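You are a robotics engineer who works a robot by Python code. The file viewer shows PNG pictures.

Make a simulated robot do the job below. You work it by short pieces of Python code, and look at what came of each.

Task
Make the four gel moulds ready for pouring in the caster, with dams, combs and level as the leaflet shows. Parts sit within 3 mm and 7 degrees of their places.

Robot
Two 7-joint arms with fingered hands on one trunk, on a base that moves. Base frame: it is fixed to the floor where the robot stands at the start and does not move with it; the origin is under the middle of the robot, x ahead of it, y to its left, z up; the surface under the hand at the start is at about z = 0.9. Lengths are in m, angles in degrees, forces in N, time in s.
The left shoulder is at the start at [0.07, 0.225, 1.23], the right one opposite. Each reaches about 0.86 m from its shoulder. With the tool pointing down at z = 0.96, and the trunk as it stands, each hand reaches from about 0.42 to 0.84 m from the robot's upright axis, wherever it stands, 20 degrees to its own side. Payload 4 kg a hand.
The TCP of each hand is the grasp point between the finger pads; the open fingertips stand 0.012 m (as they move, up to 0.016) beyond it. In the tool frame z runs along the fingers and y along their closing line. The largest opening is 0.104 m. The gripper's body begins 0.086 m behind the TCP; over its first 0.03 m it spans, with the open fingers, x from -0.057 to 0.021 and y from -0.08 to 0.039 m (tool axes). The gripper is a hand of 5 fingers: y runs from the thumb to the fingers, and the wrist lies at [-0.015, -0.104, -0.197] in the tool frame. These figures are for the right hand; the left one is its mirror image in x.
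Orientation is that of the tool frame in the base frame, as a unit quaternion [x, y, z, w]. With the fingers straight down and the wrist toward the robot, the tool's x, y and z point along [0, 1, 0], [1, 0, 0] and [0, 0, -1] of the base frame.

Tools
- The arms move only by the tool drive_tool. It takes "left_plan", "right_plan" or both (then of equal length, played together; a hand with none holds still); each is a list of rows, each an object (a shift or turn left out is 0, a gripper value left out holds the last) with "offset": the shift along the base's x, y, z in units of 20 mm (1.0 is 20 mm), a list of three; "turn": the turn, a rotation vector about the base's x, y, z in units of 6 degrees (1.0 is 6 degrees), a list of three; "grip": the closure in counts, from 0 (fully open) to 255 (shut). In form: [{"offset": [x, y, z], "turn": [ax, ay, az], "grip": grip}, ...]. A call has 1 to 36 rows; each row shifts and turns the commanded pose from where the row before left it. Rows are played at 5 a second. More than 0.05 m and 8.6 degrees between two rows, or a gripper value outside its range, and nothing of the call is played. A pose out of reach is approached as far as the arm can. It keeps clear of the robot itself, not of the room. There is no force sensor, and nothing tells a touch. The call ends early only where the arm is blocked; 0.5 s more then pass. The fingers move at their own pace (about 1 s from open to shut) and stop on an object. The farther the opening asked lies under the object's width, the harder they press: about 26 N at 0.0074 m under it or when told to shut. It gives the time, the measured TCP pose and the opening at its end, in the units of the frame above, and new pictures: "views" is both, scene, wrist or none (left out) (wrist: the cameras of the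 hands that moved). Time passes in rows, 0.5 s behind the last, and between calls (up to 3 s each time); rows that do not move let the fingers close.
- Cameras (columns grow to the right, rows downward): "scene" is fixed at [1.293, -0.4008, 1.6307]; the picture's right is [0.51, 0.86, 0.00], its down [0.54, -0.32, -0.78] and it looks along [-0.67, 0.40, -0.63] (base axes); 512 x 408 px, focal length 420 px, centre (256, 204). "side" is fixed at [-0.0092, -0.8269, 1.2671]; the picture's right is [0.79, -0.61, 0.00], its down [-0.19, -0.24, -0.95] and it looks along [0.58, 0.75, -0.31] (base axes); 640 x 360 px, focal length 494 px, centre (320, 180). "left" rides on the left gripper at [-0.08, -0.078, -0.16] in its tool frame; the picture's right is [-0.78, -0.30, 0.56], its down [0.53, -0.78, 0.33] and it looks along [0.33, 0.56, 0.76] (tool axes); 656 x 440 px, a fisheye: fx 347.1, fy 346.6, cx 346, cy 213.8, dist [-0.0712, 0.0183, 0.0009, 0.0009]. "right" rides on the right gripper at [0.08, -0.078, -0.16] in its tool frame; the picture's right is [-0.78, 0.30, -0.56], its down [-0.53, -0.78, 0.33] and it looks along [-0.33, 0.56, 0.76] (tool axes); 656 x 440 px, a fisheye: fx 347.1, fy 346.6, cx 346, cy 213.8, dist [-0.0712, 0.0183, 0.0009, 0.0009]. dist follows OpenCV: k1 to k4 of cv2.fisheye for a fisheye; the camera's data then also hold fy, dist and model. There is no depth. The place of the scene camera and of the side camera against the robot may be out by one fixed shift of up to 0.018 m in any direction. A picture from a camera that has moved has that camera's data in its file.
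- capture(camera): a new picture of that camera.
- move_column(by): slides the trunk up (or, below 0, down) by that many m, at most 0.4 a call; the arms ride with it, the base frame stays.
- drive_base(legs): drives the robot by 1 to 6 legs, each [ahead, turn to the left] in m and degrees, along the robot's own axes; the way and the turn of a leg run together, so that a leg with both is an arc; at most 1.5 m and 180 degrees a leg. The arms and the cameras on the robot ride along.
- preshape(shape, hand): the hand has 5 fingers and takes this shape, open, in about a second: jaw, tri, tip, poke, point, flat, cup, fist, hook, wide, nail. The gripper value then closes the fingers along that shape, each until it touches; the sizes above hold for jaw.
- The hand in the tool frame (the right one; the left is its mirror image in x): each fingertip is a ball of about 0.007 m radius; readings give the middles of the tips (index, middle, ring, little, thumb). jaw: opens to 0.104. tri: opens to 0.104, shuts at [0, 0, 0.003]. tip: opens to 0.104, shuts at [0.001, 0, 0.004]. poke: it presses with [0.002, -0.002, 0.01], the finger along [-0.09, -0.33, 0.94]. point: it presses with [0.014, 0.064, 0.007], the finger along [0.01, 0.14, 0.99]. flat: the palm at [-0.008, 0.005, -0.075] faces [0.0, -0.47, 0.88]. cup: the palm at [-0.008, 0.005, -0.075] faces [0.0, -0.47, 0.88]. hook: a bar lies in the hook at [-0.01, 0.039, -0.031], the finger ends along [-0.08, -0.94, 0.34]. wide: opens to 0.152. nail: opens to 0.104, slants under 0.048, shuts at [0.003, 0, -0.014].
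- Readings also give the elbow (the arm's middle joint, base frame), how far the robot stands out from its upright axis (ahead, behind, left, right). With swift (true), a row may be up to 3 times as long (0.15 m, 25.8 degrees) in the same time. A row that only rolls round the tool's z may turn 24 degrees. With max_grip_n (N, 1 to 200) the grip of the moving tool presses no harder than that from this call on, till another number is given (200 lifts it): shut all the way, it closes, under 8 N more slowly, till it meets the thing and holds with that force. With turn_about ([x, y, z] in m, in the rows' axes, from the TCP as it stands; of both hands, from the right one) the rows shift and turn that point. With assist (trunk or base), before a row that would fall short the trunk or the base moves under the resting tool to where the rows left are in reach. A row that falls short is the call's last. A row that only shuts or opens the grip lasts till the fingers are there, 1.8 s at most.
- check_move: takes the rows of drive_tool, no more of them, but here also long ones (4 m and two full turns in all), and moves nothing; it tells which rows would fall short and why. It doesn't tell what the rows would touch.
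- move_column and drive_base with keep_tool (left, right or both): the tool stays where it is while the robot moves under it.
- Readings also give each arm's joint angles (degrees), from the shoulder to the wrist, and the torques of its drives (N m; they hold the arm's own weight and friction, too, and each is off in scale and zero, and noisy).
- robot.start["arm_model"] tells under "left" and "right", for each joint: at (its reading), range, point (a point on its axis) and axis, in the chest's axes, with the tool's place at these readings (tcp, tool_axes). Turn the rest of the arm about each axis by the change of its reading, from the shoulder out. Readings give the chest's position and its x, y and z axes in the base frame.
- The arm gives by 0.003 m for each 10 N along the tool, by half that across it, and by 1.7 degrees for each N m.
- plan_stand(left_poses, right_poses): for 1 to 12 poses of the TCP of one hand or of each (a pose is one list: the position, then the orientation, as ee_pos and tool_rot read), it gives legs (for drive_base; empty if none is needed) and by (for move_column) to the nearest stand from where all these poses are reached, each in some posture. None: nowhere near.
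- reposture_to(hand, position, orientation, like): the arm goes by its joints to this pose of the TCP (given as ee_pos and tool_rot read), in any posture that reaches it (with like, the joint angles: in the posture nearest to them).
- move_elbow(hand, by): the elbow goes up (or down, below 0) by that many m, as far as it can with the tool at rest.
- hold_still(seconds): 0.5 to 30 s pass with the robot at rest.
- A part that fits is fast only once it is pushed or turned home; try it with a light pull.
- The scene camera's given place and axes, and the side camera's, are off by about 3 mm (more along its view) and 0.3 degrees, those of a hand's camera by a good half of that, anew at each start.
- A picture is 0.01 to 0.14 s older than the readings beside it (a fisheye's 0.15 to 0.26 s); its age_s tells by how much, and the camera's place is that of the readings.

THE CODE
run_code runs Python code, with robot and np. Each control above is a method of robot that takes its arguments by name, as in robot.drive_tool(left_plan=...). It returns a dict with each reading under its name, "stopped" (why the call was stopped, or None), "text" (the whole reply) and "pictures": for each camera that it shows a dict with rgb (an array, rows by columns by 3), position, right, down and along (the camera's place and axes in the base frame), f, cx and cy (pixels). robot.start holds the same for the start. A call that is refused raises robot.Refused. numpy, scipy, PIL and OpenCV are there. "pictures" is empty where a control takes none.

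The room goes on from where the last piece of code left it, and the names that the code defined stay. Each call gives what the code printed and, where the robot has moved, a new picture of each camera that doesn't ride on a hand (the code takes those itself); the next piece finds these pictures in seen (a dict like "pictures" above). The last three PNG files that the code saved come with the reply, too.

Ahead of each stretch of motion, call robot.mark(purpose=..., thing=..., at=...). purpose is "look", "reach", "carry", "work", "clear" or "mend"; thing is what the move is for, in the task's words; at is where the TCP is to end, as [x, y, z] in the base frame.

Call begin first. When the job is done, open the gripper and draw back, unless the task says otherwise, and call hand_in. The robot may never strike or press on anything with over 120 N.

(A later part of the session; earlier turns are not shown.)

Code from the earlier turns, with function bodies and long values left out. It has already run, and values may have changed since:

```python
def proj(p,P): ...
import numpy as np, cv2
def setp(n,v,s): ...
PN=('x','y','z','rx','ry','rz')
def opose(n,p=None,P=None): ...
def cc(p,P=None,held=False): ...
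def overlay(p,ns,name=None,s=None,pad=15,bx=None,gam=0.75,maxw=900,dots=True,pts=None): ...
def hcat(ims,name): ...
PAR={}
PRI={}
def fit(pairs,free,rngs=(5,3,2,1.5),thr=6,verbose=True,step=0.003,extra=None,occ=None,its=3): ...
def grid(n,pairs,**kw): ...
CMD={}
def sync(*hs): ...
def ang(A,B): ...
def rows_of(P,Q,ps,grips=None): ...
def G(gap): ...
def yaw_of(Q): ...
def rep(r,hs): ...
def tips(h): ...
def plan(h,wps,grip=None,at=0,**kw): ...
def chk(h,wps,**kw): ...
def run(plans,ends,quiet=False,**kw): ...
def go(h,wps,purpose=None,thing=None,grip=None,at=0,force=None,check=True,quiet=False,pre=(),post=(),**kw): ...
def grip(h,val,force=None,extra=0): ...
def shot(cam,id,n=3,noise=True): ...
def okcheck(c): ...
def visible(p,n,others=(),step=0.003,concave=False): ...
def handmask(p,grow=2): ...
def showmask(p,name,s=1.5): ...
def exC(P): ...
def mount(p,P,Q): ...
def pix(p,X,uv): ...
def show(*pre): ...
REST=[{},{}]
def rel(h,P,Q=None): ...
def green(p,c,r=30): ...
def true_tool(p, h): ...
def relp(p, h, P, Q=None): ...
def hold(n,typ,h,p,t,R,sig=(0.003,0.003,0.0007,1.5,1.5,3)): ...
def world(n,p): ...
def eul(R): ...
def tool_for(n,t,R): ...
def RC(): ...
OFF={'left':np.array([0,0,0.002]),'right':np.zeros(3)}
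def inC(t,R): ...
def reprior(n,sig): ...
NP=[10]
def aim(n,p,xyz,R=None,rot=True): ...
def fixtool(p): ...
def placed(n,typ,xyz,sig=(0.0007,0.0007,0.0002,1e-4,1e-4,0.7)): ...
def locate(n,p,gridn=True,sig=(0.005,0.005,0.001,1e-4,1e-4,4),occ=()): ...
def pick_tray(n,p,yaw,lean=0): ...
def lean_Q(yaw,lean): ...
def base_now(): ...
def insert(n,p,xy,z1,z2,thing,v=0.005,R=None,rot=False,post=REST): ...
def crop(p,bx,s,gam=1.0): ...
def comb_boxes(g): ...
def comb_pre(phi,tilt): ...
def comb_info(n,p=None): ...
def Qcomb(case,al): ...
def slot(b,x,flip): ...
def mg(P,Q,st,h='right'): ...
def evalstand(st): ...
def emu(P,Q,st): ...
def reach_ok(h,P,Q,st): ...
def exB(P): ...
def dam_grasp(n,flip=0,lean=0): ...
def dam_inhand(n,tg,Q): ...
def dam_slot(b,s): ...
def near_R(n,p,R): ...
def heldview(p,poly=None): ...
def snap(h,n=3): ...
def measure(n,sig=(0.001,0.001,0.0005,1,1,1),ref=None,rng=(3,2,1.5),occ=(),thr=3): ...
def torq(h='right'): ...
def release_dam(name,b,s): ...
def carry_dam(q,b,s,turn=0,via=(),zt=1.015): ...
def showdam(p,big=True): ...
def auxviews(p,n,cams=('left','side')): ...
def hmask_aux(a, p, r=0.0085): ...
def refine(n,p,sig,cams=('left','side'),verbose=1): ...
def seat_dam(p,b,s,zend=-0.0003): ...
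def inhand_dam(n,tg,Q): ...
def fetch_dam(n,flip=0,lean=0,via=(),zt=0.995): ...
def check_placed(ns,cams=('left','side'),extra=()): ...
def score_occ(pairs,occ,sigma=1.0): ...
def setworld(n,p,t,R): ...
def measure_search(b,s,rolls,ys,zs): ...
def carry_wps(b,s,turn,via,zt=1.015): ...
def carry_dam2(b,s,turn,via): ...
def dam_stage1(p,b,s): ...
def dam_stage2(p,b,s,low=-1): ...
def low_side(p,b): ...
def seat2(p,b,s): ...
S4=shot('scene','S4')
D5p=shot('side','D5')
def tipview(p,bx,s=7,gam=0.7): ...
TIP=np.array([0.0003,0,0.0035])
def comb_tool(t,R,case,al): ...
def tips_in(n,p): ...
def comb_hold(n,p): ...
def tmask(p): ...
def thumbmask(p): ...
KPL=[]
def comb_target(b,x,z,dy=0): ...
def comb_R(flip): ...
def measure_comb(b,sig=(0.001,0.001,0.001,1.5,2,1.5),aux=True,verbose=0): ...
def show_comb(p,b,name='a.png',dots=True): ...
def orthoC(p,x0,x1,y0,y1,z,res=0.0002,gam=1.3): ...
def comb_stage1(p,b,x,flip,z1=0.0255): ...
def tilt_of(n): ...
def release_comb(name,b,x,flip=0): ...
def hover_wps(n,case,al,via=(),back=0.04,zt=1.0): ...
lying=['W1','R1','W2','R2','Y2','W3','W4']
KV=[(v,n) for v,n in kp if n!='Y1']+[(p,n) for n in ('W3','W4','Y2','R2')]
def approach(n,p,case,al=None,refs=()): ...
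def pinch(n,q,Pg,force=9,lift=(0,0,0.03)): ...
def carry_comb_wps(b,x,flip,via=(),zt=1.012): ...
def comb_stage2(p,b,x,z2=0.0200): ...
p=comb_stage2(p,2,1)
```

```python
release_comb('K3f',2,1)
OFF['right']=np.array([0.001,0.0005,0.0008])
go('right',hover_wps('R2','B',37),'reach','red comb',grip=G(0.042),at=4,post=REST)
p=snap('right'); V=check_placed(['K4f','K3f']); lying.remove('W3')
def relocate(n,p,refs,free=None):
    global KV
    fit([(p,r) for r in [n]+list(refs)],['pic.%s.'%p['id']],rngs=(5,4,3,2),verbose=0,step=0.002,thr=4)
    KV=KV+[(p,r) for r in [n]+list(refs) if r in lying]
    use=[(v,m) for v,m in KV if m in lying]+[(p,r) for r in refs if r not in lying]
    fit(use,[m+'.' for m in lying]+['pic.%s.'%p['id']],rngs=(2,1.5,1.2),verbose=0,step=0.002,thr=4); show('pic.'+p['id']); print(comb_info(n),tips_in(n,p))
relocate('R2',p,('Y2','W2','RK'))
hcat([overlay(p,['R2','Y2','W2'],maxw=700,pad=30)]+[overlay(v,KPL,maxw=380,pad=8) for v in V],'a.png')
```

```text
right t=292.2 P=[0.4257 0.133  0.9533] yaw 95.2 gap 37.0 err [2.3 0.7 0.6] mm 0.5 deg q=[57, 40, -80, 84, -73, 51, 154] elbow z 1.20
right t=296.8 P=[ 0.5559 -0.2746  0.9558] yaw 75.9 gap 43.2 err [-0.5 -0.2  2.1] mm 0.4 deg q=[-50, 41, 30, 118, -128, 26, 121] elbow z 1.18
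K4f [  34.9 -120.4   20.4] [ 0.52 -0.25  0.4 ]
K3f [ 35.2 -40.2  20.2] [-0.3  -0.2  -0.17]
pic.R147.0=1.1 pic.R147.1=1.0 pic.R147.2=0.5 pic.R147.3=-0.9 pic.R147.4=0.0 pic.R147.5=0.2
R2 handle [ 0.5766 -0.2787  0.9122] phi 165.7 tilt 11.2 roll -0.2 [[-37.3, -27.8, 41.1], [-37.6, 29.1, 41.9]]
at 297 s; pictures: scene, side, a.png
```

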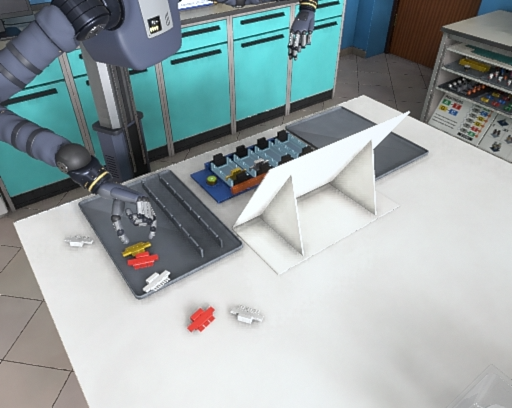

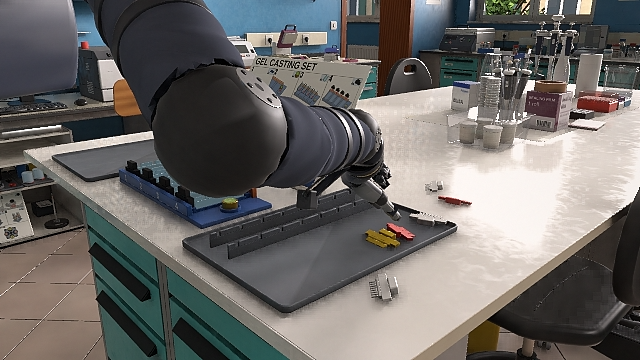

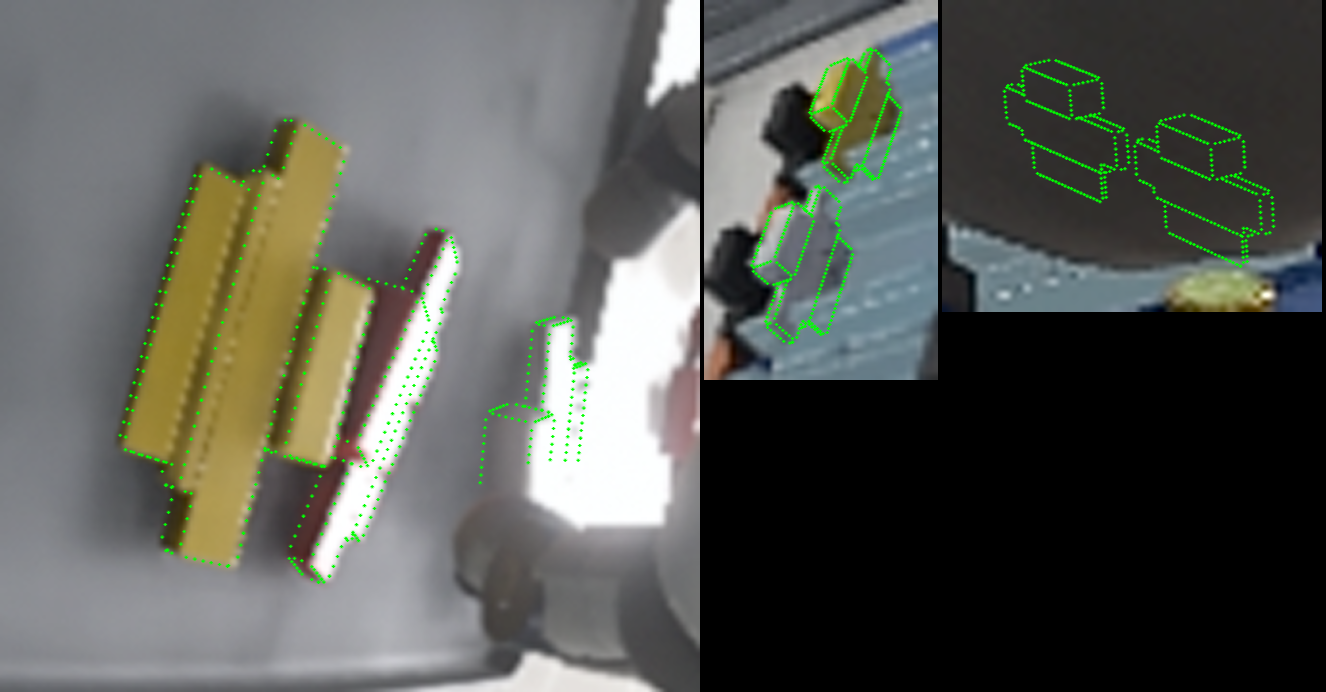

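```python
GP=np.array([-0.0015,0,0.0200])
q,Pg,Qg=approach('R2',p,'B',refs=('Y2','W2','RK'))
```

```text
alpha 37.4
right t=298.6 P=[ 0.5724 -0.2775  0.916 ] yaw 75.3 gap 37.9 err [1.8 0.3 2. ] mm 0.3 deg q=[-46, 43, 23, 110, -128, 21, 120] elbow z 1.17
pic.R150.0=-0.6 pic.R150.1=-0.3 pic.R150.2=1.4 pic.R150.3=-0.8 pic.R150.4=0.8 pic.R150.5=-1.5
[[-0.6, -27.7, 16.0], [-1.0, 27.7, 17.5]]
at 299 s; pictures: scene, side, a.png
```

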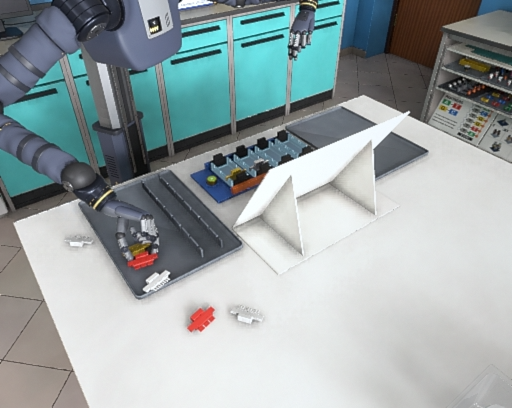

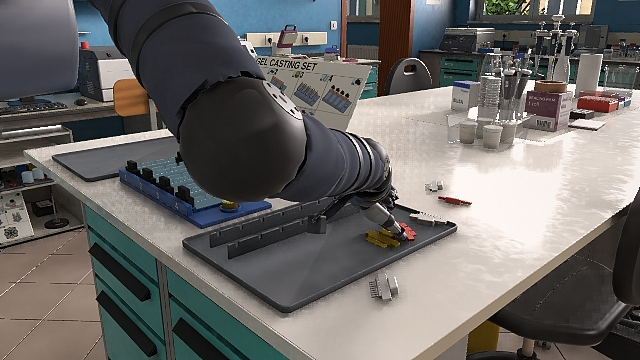

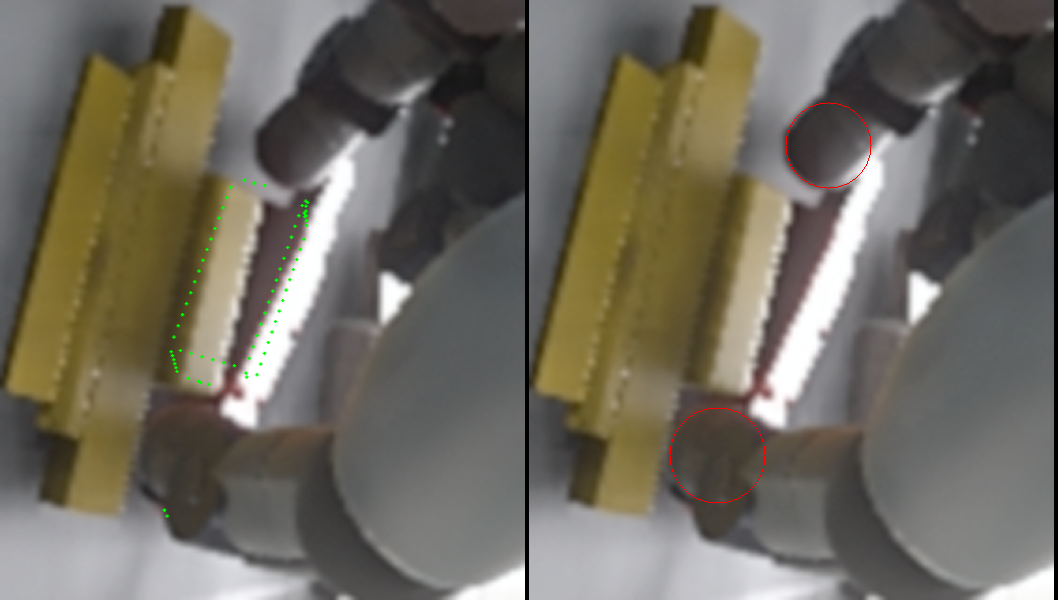

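```python
for i in range(6): PAR['pic.%s.%d'%(q['id'],i)]=0
fit([(q,r) for r in ('Y2','W2','RK')],['pic.%s.'%q['id']],rngs=(4,3,2,1.5),verbose=1,step=0.002,thr=4); show('pic.'+q['id']); print(tips_in('R2',q))
NP[0]+=1; s_=shot('scene','A%d'%NP[0],4); NP[0]+=1; d_=shot('side','A%d'%NP[0],4)
old={k:PAR['R2.'+k] for k in PN}
sm=hmask_aux(s_,q); dm=hmask_aux(d_,q); prs=[(q['held'],'R2'),(sm,'R2'),(dm,'R2')]
reprior('R2',(0.004,0.004,0.002,6,8,4)); print(grid('R2',prs,x=np.arange(-1,5)*0.0015,y=np.arange(-2,3)*0.0015,z=[0,0.0015],rx=[-6,-3,0,3,6],ry=[-8,0,8]))
fit(prs,['R2.'],rngs=(2,1.5,1.2),step=0.002,thr=4,occ=['Y2']); print(comb_info('R2'),tips_in('R2',q))
hcat([overlay(q['held'],['R2','Y2'],bx=(265,195,385,355),maxw=650),np.vstack([overlay(sm,['R2'],bx=(118,235,168,275),s=9,dots=d) for d in (True,False)]),np.vstack([overlay(dm,['R2'],bx=(375,212,425,252),s=9,dots=d) for d in (True,False)])],'a.png')
```

```text
R150/Y2 n180 m0.30 R150/W2 n31 m0.48 R150/RK n321 m0.58

pic.R150.0=-0.6 pic.R150.1=-0.3 pic.R150.2=1.4 pic.R150.3=-0.7 pic.R150.4=0.7 pic.R150.5=-1.4
[[-0.6, -27.7, 16.0], [-0.9, 27.7, 17.5]]
(np.float64(6.5225191570182774), (np.float64(0.003), np.float64(0.0), 0.0015, -6, -8))
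R150/R2 n22 m0.35 A151/R2 n186 m0.30 A152/R2 n61 m0.40
R2.x=596.5(0.6) R2.y=-283.5(0.5) R2.z=7.8(0.4) R2.rx=-1.7(1.6) R2.ry=-20.6(1.1) R2.rz=-0.3(0.9)
R2 handle [ 0.5797 -0.2811  0.9165] phi 172.0 tilt 20.6 roll -0.9 [[3.5, -29.2, 14.9], [4.8, 25.8, 22.1]]
at 299 s; pictures: a.png
```

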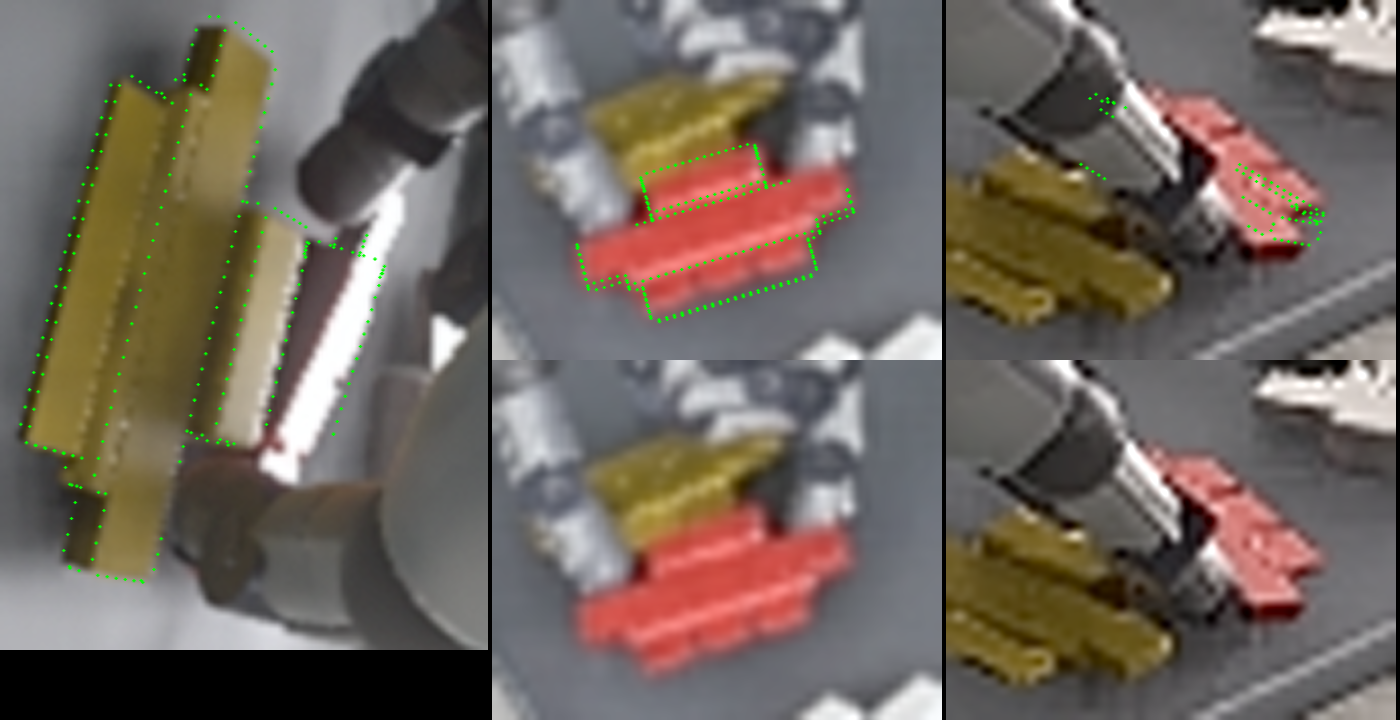

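```python
for k in PN: PAR['R2.'+k]=old[k]
reprior('R2',(0.004,0.004,0.004,6,12,6)); print(old)
def grid2(n,pairs,occ,**kw):
    import itertools
    base={k:PAR[n+'.'+k] for k in kw}; best=(-1,None)
    for v in itertools.product(*kw.values()):
        for k,x in zip(kw,v): PAR[n+'.'+k]=base[k]+x
        s=score_occ(pairs,occ)
        if s>best[0]: best=(s,v)
    for k,x in zip(kw,best[1]): setp(n+'.'+k,base[k]+x,PRI[n+'.'+k][1])
    return best
print(grid2('R2',prs,['Y2'],x=np.arange(0,4)*0.0015,y=np.arange(-1,2)*0.002,z=np.arange(0,5)*0.0015,rx=[-4,0,4],ry=[5,12,19,26],rz=[-8,-4,0,4,8]))
fit(prs,['R2.'],rngs=(2,1.5,1.2),step=0.002,thr=4,occ=['Y2']); print(comb_info('R2'),tips_in('R2',q))
hcat([overlay(q['held'],['R2','Y2'],bx=(265,195,385,355),maxw=500),overlay(sm,['R2'],bx=(118,235,168,275),s=9),overlay(d_,['R2'],bx=(375,212,425,252),s=9)],'a.png')
```

```text
{'x': 0.5939416491637554, 'y': -0.28307084525744886, 'z': 0.00644006695515054, 'rx': 4.449635629246819, 'ry': -11.129094825266609, 'rz': -1.0191512877376423}
(np.float64(6.808845508164062), (np.float64(0.0015), np.float64(0.0), np.float64(0.003), 0, 19, -4))
R150/R2 n50 m0.24 A151/R2 n143 m0.42 A152/R2 n83 m0.66
R2.x=595.3(0.6) R2.y=-283.3(0.4) R2.z=9.7(0.3) R2.rx=4.4(1.4) R2.ry=9.8(0.8) R2.rz=-5.0(0.9)
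R2 handle [ 0.578  -0.2786  0.9091] phi 164.6 tilt -9.3 roll -5.8 [[-0.5, -27.4, 17.1], [-6.7, 27.6, 17.5]]
at 299 s; pictures: a.png
```

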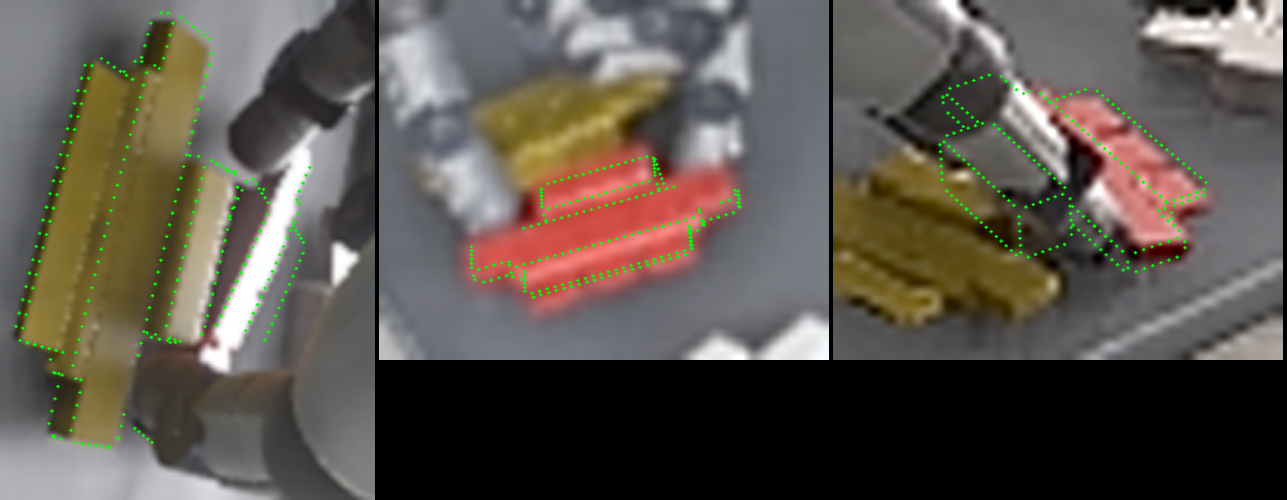

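```python
import inspect
print(old)
print({k:PAR['R2.'+k] for k in PN})
print(comb_info('R2'),tips_in('R2',q))
print(CMD['right'][0], Pg, GP, TIP)
print({k:round(v,5) for k,v in PAR.items() if k.startswith('k.')})
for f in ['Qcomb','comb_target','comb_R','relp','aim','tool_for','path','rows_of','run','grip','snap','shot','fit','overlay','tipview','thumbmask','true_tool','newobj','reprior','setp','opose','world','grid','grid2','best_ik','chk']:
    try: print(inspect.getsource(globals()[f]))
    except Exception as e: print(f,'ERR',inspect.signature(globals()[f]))
```

```text
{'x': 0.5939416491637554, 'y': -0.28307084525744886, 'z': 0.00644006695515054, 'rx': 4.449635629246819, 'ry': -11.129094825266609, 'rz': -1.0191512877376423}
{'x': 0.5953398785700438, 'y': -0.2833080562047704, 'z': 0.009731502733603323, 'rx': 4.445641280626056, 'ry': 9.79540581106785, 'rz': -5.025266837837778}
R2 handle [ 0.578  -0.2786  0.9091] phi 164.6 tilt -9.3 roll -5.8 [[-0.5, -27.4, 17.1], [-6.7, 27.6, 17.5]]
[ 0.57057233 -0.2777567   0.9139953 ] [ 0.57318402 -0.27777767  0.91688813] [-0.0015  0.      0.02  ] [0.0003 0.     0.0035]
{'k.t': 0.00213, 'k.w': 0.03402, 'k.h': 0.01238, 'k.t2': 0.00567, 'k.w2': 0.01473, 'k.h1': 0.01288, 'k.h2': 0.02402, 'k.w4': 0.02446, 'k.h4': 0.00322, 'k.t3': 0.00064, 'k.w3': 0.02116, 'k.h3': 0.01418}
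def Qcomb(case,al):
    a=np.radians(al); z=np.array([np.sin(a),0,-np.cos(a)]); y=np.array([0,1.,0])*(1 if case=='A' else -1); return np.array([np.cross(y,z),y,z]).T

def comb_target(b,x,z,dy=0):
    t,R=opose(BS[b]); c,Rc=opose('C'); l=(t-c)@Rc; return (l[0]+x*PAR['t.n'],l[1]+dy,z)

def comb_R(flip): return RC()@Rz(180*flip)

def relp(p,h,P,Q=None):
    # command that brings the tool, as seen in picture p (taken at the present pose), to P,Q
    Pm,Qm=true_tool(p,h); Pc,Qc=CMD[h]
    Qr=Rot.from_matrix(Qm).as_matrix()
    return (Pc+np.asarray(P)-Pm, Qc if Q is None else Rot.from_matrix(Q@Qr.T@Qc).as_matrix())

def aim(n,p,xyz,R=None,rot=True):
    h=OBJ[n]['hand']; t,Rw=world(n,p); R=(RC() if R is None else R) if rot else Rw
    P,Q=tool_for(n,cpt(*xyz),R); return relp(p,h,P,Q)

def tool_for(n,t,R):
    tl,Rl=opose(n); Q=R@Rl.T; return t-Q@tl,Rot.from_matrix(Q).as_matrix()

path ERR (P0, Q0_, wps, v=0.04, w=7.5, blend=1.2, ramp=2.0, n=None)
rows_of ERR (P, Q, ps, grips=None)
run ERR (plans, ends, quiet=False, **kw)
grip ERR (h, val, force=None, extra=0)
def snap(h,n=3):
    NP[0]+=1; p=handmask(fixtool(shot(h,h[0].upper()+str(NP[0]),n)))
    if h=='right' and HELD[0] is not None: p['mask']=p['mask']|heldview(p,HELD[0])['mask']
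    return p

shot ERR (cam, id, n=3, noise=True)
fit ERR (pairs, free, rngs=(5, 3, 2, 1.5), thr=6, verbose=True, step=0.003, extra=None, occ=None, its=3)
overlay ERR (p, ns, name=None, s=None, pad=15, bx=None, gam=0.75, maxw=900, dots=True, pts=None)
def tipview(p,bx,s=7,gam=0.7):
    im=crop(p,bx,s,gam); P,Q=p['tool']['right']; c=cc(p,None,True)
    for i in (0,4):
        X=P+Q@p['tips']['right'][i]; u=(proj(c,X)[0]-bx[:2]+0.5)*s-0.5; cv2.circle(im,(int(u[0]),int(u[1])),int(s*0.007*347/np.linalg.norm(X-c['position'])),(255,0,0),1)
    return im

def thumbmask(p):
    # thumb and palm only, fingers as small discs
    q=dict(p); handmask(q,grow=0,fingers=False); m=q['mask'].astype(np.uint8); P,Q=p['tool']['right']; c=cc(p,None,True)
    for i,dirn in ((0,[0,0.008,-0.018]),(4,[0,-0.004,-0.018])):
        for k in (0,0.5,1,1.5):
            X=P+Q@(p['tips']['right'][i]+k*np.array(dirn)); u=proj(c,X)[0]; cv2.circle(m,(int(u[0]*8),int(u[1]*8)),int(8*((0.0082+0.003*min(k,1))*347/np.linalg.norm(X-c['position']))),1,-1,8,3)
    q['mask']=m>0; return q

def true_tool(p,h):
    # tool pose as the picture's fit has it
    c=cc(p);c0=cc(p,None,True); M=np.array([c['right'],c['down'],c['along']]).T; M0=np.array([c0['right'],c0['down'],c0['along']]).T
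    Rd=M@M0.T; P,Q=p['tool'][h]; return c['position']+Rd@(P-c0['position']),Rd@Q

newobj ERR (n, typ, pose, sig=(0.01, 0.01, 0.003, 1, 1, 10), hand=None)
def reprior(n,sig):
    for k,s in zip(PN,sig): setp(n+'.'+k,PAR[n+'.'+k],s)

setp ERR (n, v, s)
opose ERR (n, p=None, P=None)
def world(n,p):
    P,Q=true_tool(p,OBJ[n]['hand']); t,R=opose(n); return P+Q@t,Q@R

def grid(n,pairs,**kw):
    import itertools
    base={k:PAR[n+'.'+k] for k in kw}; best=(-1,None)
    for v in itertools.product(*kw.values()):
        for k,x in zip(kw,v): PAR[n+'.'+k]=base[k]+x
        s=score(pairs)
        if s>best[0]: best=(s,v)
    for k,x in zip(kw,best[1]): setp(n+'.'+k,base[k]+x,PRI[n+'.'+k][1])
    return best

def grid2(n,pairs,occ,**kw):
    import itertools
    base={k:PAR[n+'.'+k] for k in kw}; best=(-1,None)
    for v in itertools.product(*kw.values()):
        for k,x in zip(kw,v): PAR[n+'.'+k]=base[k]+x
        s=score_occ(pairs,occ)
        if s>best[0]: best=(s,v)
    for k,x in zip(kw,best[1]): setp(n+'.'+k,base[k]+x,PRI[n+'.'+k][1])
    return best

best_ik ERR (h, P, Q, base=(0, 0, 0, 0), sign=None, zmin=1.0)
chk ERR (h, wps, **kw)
at 299 s; pictures: none, as the robot has not moved
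```

```python
Pc,Qc=CMD['right']
go('right',[(Pc+np.array([-0.97,0.25,0])*0.004+[0,0,0.0008],None)],'mend','comb',v=0.006,post=REST)
for k in PN: PAR['R2.'+k]=old[k]
q=snap('right'); q['held']=thumbmask(q)
NP[0]+=1; s1=shot('scene','A%d'%NP[0],3); NP[0]+=1; s2=shot('side','A%d'%NP[0],3)
print(lying, tips_in('R2',q))
hcat([overlay(q['held'],['R2','Y2'],bx=(250,190,430,370),maxw=600),tipview(q,(250,190,430,370),s=3.33)],'a.png')
hcat([overlay(s1,['R2','Y2'],maxw=600,pad=14),overlay(s2,['R2','Y2'],maxw=600,pad=14)],'b.png')
```

```text
right t=299.6 P=[ 0.5689 -0.2777  0.9162] yaw 75.4 gap 37.9 err [ 2.2 -0.9  1.4] mm 0.3 deg q=[-46, 43, 23, 111, -128, 21, 120] elbow z 1.17
['W1', 'R1', 'W2', 'R2', 'Y2', 'W4'] [[-0.3, -27.6, 22.4], [-0.6, 27.8, 23.8]]
at 300 s; pictures: scene, side, a.png, b.png
```

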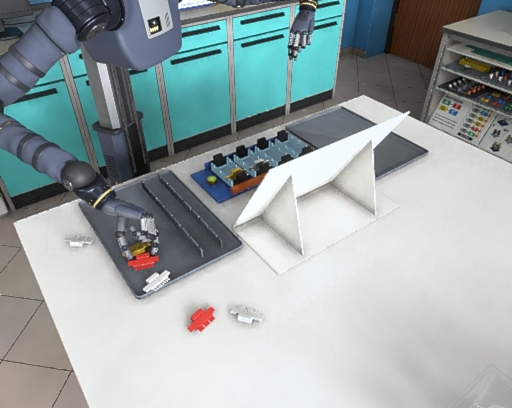

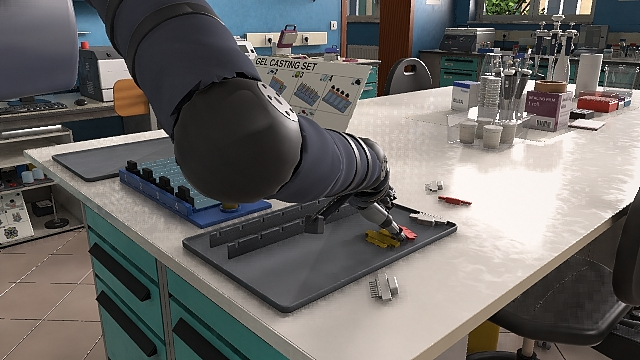

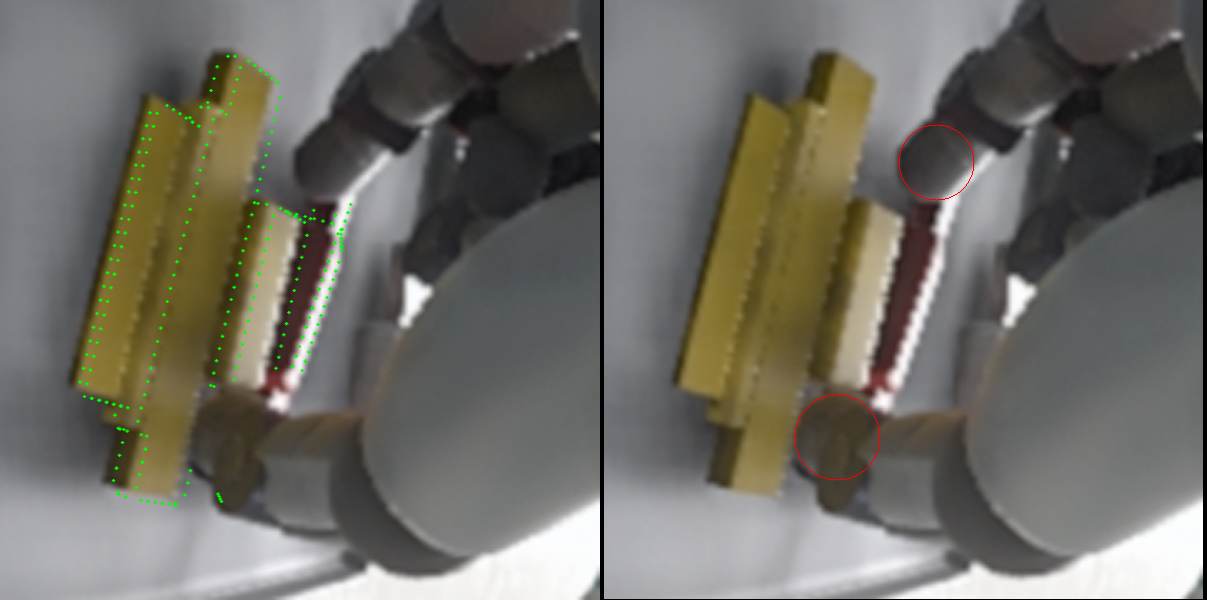

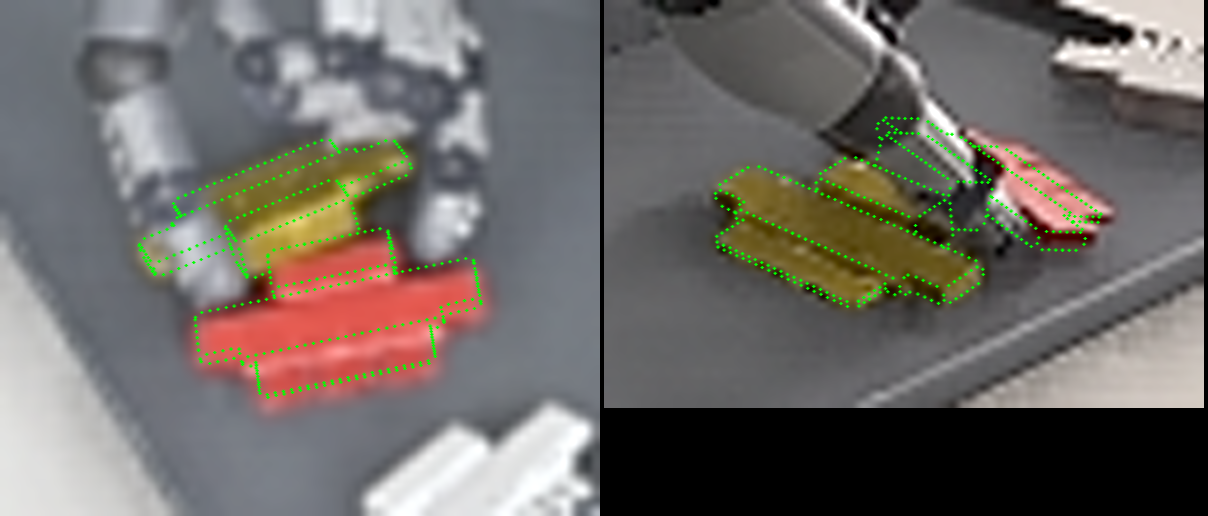

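```python
for a in (s1,s2):
    for i in range(6): setp('pic.%s.%d'%(a['id'],i),0,0.0003 if i<3 else 0.0005)
    a['tool']['right']=true_tool(q,'right')
print([k for k in s1.keys()])
hcat([crop(s1,(115,232,170,282),11,0.9),crop(s2,(355,210,425,260),10,0.8)],'a.png')
hcat([crop(q,(270,220,390,340),8,0.6)],'b.png')
print(comb_info('R2'))
```

```text
['position', 'right', 'down', 'along', 'f', 'cx', 'cy', 'age_s', 'rgb', 'cam', 'id', 'tool', 'tips']
R2 handle [ 0.5766 -0.2787  0.9122] phi 165.7 tilt 11.2 roll -0.2
at 300 s; pictures: a.png, b.png
```

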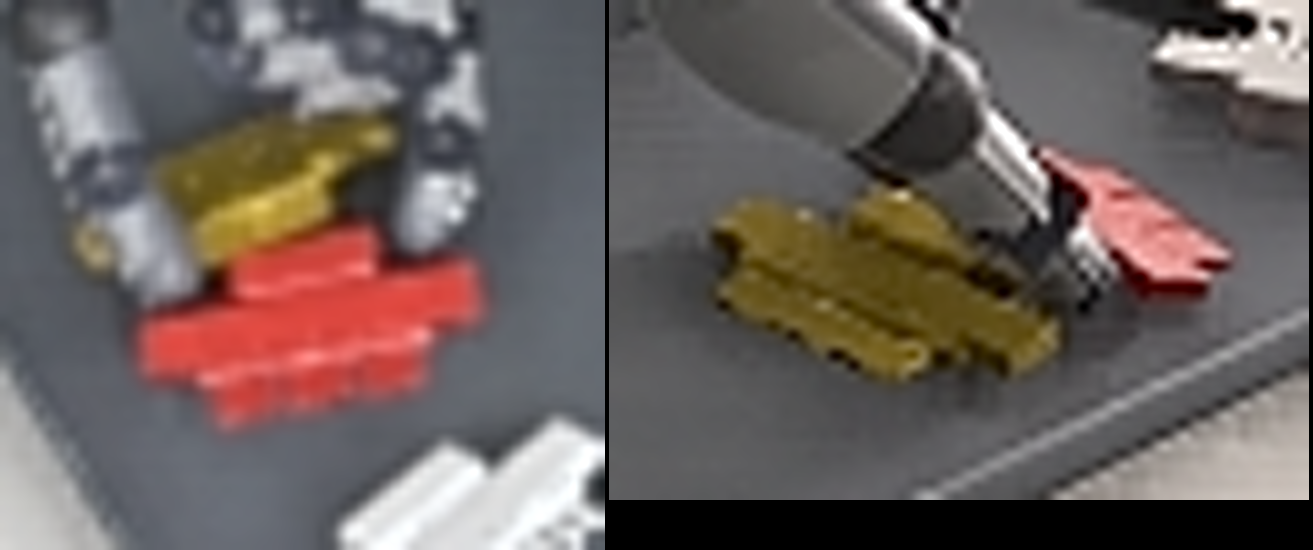

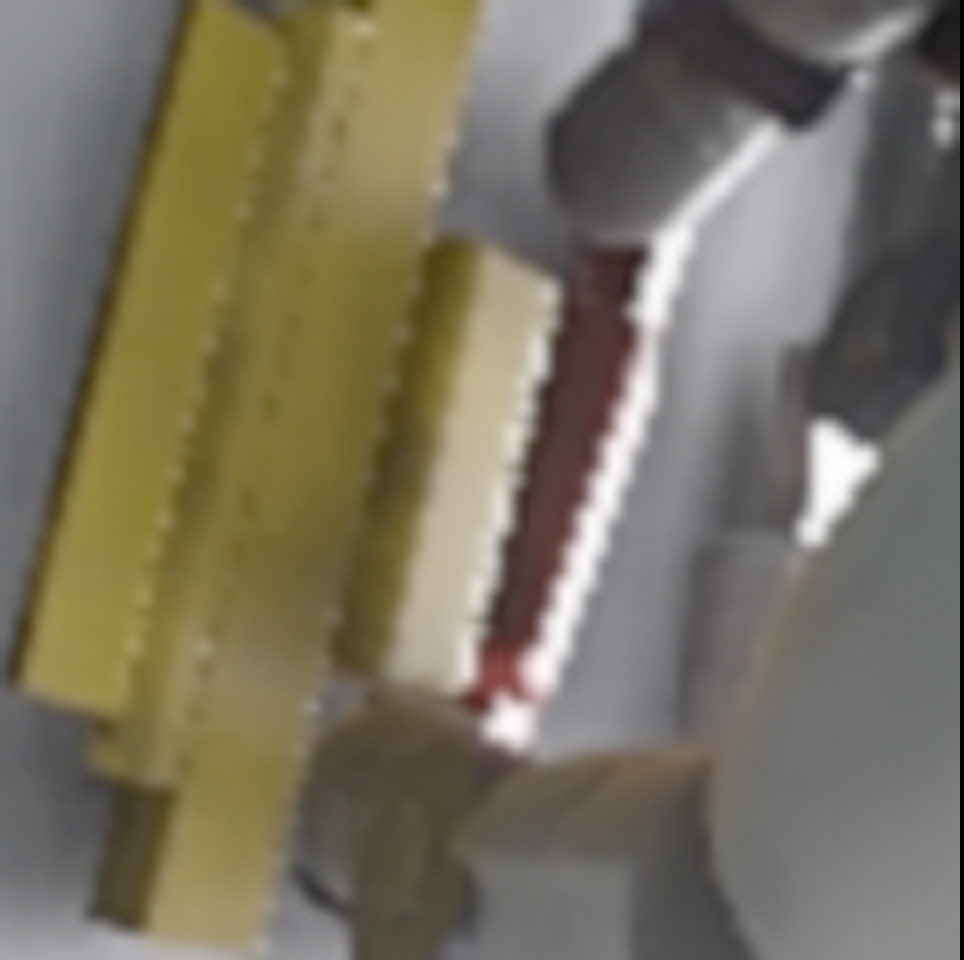

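```python
ax=[hmask_aux(a,q) for a in (s1,s2)]
fit([(q['held'],'Y2')]+[(a,'Y2') for a in ax]+[(a,'W2') for a in ax],['pic.%s.'%q['id'],'Y2.'],rngs=(3,2,1.5),verbose=0,step=0.002,thr=4); show('pic.'+q['id']); print(comb_info('Y2'))
res=[]
for ry,z in ((-11,0.0064),(0,0.0092),(9,0.0097)):
  for dx in (0.002,0.004):
    for k in PN: PAR['R2.'+k]=old[k]
    PAR['R2.ry']=ry; PAR['R2.z']=z; PAR['R2.x']+=dx*0.97; PAR['R2.y']-=dx*0.25
    reprior('R2',(0.003,0.003,0.003,6,6,4))
    prs=[(q['held'],'R2')]+[(a,'R2') for a in ax]
    fit(prs,['R2.'],rngs=(2.5,2,1.5,1.2),verbose=0,step=0.002,thr=4,occ=['Y2'])
    sc=score_occ(prs,['Y2']); res.append((sc,{k:PAR['R2.'+k] for k in PN})); print(ry,dx,round(sc,2),comb_info('R2'),tips_in('R2',q))
b=max(res,key=lambda r:r[0])[1]
for k in PN: PAR['R2.'+k]=b[k]
hcat([overlay(q['held'],['R2'],bx=(270,220,390,340),maxw=500),overlay(ax[0],['R2'],maxw=500,pad=8),overlay(ax[1],['R2'],maxw=500,pad=8)],'a.png')
```

```text
pic.R153.0=0.5 pic.R153.1=0.4 pic.R153.2=-0.4 pic.R153.3=-0.3 pic.R153.4=0.4 pic.R153.5=-0.1
Y2 handle [ 0.5568 -0.2824  0.9114] phi 2.4 tilt 9.1 roll -0.5
-11 0.002 7.68 R2 handle [ 0.5806 -0.2791  0.9115] phi 165.2 tilt 9.3 roll 0.1 [[-1.4, -26.6, 26.7], [-1.5, 28.8, 27.7]]
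-11 0.004 7.66 R2 handle [ 0.5807 -0.2794  0.9114] phi 165.7 tilt 9.3 roll -0.1 [[-1.4, -26.9, 26.7], [-1.6, 28.5, 28.1]]
0 0.002 5.36 R2 handle [ 0.5792 -0.2792  0.9112] phi 168.1 tilt -5.3 roll -0.8 [[-3.1, -27.4, 23.4], [-4.6, 27.9, 27.0]]
0 0.004 7.66 R2 handle [ 0.5806 -0.2793  0.9115] phi 165.3 tilt 8.7 roll 0.2 [[-1.5, -26.8, 26.7], [-1.5, 28.6, 27.7]]
9 0.002 5.94 R2 handle [ 0.5791 -0.279   0.9085] phi 166.4 tilt -11.3 roll 0.1 [[-6.8, -27.0, 23.1], [-7.4, 28.3, 25.0]]
9 0.004 5.99 R2 handle [ 0.5793 -0.279   0.9085] phi 166.5 tilt -11.4 roll 0.3 [[-7.0, -27.0, 23.2], [-7.4, 28.4, 25.3]]
at 300 s; pictures: a.png
```

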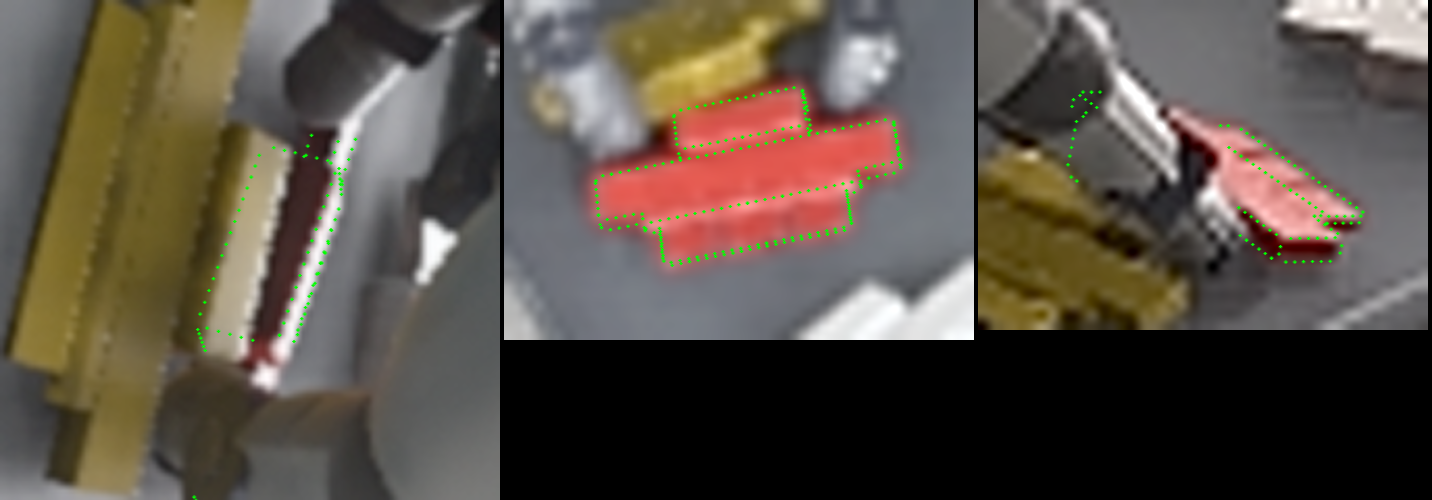

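```python
pics=[(k,v['id'],v['cam']) for k,v in list(globals().items()) if isinstance(v,dict) and 'rgb' in v and 'cam' in v]
print(pics)
print([(v['id'],m) for v,m in KV])
def tipdraw(a,p,bx,s=10,gam=0.9,idx=(0,1,2,3,4)):
    im=crop(a,bx,s,gam); P,Q=true_tool(p,'right'); c=cc(a)
    for i in idx:
        X=P+Q@p['tips']['right'][i]; u=(proj(c,X)[0]-bx[:2]+0.5)*s-0.5; cv2.circle(im,(int(u[0]),int(u[1])),int(s*0.007*c['f']/((X-c['position'])@c['along'])),(0,255,0),1)
    return im
hcat([tipdraw(s1,q,np.array((115,225,170,282)),11),tipdraw(s2,q,np.array((355,200,425,260)),10)],'a.png')
print(q['tips']['right'])
```

```text
[('p', 'R147', 'right'), ('S', 'S0', 'scene'), ('D', 'D0', 'side'), ('L', 'L0', 'left'), ('Rr', 'R0', 'right'), ('L0', 'L0', 'left'), ('R0', 'R0', 'right'), ('S0', 'S0', 'scene'), ('D0', 'D0', 'side'), ('a', 'A155', 'side'), ('dm', 'A152', 'side'), ('q', 'R153', 'right'), ('cS', 'S0', 'scene'), ('cD', 'D0', 'side'), ('L1', 'L1', 'left'), ('S1', 'S1', 'scene'), ('D1p', 'D1', 'side'), ('L2', 'L2', 'left'), ('L3', 'L3', 'left'), ('L4', 'L4', 'left'), ('L5', 'L5', 'left'), ('L5b', 'L5', 'left'), ('L6', 'L6', 'left'), ('L6b', 'L6', 'left'), ('c0', 'L6', 'left'), ('L7', 'L7', 'left'), ('L8', 'L8', 'left'), ('D2p', 'D2', 'side'), ('L9', 'L9', 'left'), ('L10', 'L10', 'left'), ('pL17', 'L17', 'left'), ('S2', 'S2', 'scene'), ('D3p', 'D3', 'side'), ('pT4', 'L22', 'left'), ('pl', 'L26', 'left'), ('pR26', 'R27', 'right'), ('pl2', 'L28', 'left'), ('S3', 'S3', 'scene'), ('D4p', 'D4', 'side'), ('qh', 'R29', 'right'), ('pY', 'R117', 'right'), ('S4', 'S4', 'scene'), ('D5p', 'D5', 'side'), ('ph', 'R122', 'right'), ('pk', 'R123', 'right'), ('pW3', 'R132', 'right'), ('s_', 'A151', 'scene'), ('d_', 'A152', 'side'), ('sm', 'A151', 'scene'), ('s1', 'A154', 'scene'), ('s2', 'A155',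 'side')]
[('R117', 'Y2'), ('S4', 'Y2'), ('D5', 'Y2'), ('R117', 'R2'), ('S4', 'R2'), ('D5', 'R2'), ('R117', 'W3'), ('S4', 'W3'), ('D5', 'W3'), ('R117', 'W4'), ('S4', 'W4'), ('D5', 'W4'), ('R0', 'Y2'), ('R0', 'W3'), ('L5', 'Y2'), ('S4', 'W1'), ('D5', 'W1'), ('R0', 'W1'), ('S4', 'R1'), ('D5', 'R1'), ('R0', 'R1'), ('S4', 'W2'), ('D5', 'W2'), ('R0', 'W2'), ('R132', 'W3'), ('R132', 'W4'), ('R132', 'Y2'), ('R132', 'R2'), ('R147', 'R2'), ('R147', 'Y2'), ('R147', 'W2')]
[[-0.0004  0.0271  0.0036]
 [-0.0089 -0.0048 -0.0473]
 [-0.0248 -0.0065 -0.0551]
 [-0.0368 -0.0076 -0.0607]
 [ 0.     -0.0283  0.0026]]
at 300 s; pictures: a.png
```

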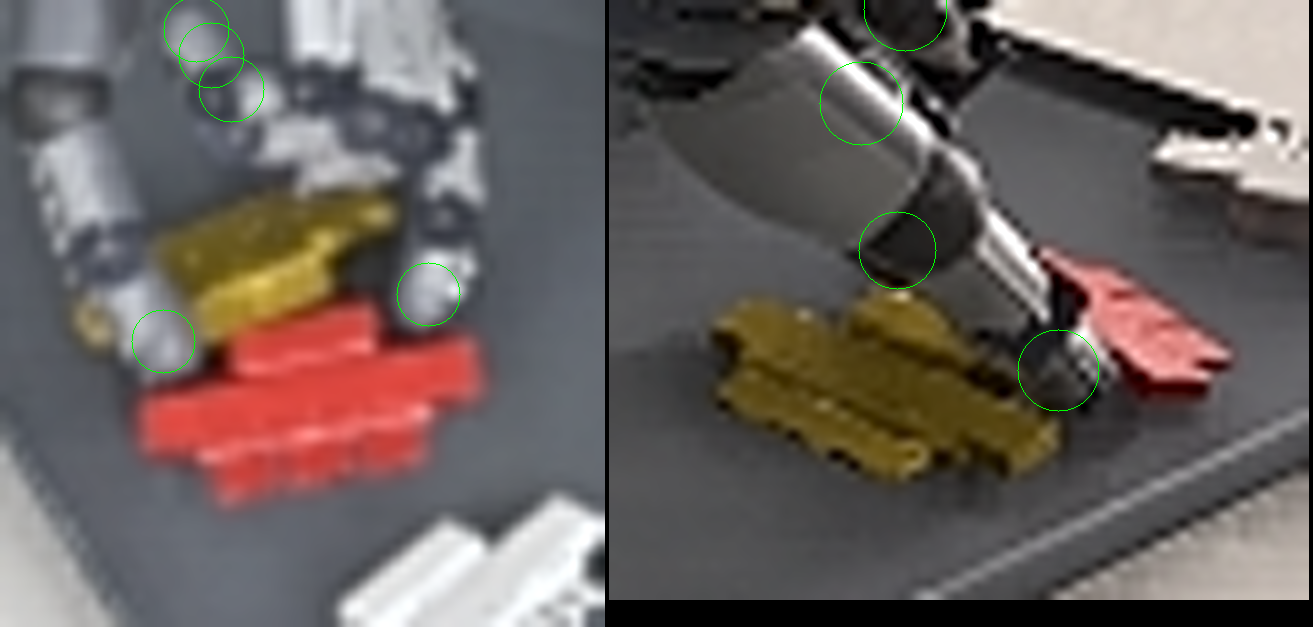

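```python
print(s_['tool']['right'][0], s1['tool']['right'][0], q['tool']['right'][0], true_tool(q,'right')[0])
b1=np.array((118,235,168,280)); b2=np.array((365,210,425,255))
A=[crop(x,b1,10,0.9) for x in (S4,s_,s1)]; B=[crop(x,b2,8.33,0.9) for x in (D5p,d_,s2)]
hcat(A,'a.png'); hcat(B,'b.png')
```

```text
[ 0.5724 -0.2775  0.916 ] [ 0.57002457 -0.27644671  0.91581858] [ 0.57001987 -0.27645415  0.91582357] [ 0.57000319 -0.27684268  0.91655705]
at 300 s; pictures: a.png, b.png
```

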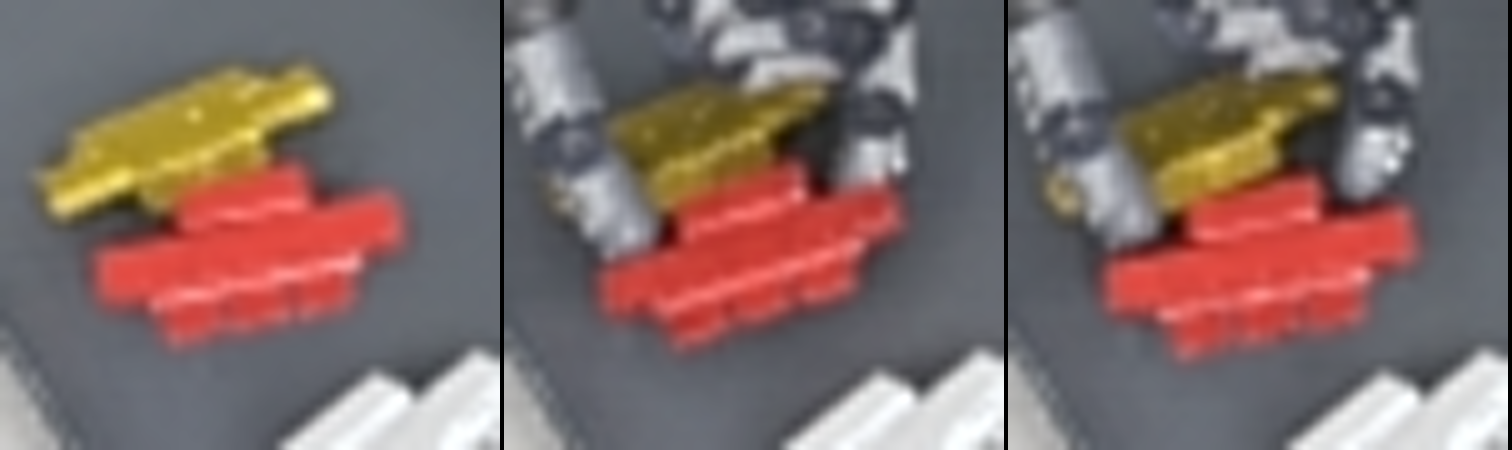

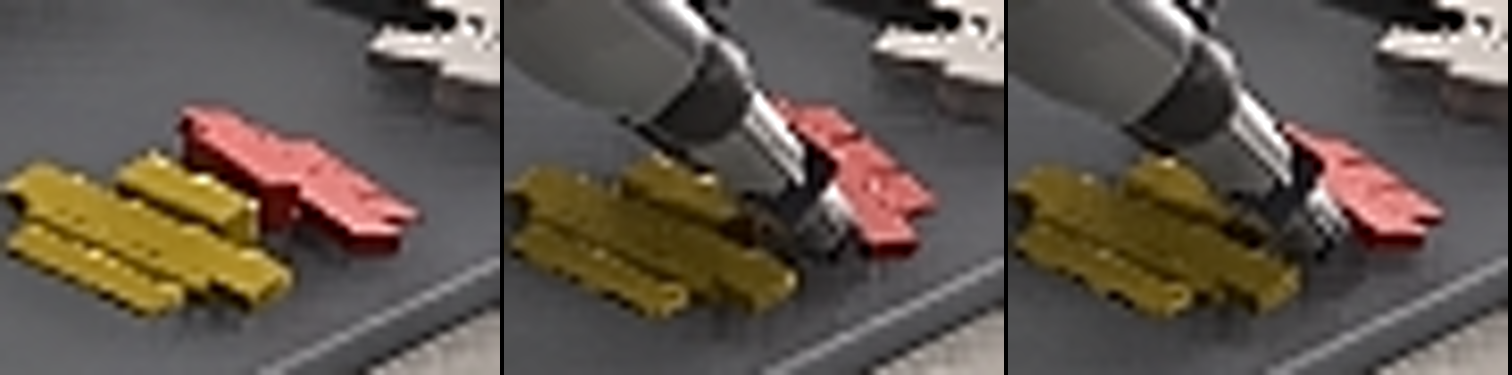

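```python
t,R=opose('R2'); Pm,Qm=true_tool(q,'right')
d=R@np.array([0,-0.001,-0.0045]); print(d)
go('right',[(CMD['right'][0]+d,None)],'mend','comb',v=0.006,post=REST)
q=snap('right'); q['held']=thumbmask(q)
def auxpics(q,cams=('scene','side')):
    out=[]
    for c in cams:
        NP[0]+=1; a=shot(c,'A%d'%NP[0],3)
        for i in range(6): setp('pic.%s.%d'%(a['id'],i),0,0.0003 if i<3 else 0.0005)
        a['tool']['right']=true_tool(q,'right'); out.append(a)
    return out
fit([(q['held'],'Y2')],['pic.%s.'%q['id']],rngs=(3,2,1.5),verbose=0,step=0.002,thr=4); show('pic.'+q['id'])
s3,s4=auxpics(q); ax=[hmask_aux(a,q) for a in (s3,s4)]
reprior('R2',(0.001,0.001,0.001,3,3,3))
fit([(q['held'],'R2')]+[(a,'R2') for a in ax],['R2.'],rngs=(2,1.5,1.2),verbose=0,step=0.002,thr=4,occ=['Y2']); print(comb_info('R2'),tips_in('R2',q))
hcat([tipdraw(s3,q,b1,10,idx=(0,4)),tipdraw(s4,q,b2,8.33,idx=(0,4)),tipview(q,(270,220,390,340),s=3.75)],'a.png')
```

```text
[ 0.00454908 -0.00016423 -0.00072726]
right t=300.5 P=[ 0.5733 -0.2764  0.9152] yaw 75.4 gap 37.9 err [2.1 0.5 1.1] mm 0.4 deg q=[-45, 43, 23, 110, -128, 21, 120] elbow z 1.17
pic.R156.0=-0.6 pic.R156.1=1.1 pic.R156.2=0.8 pic.R156.3=-0.3 pic.R156.4=-1.8 pic.R156.5=-0.0
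R2 handle [ 0.581  -0.2793  0.9118] phi 165.6 tilt 9.6 roll -0.3 [[-0.5, -28.2, 20.7], [-1.0, 27.2, 22.0]]
at 301 s; pictures: scene, side, a.png
```

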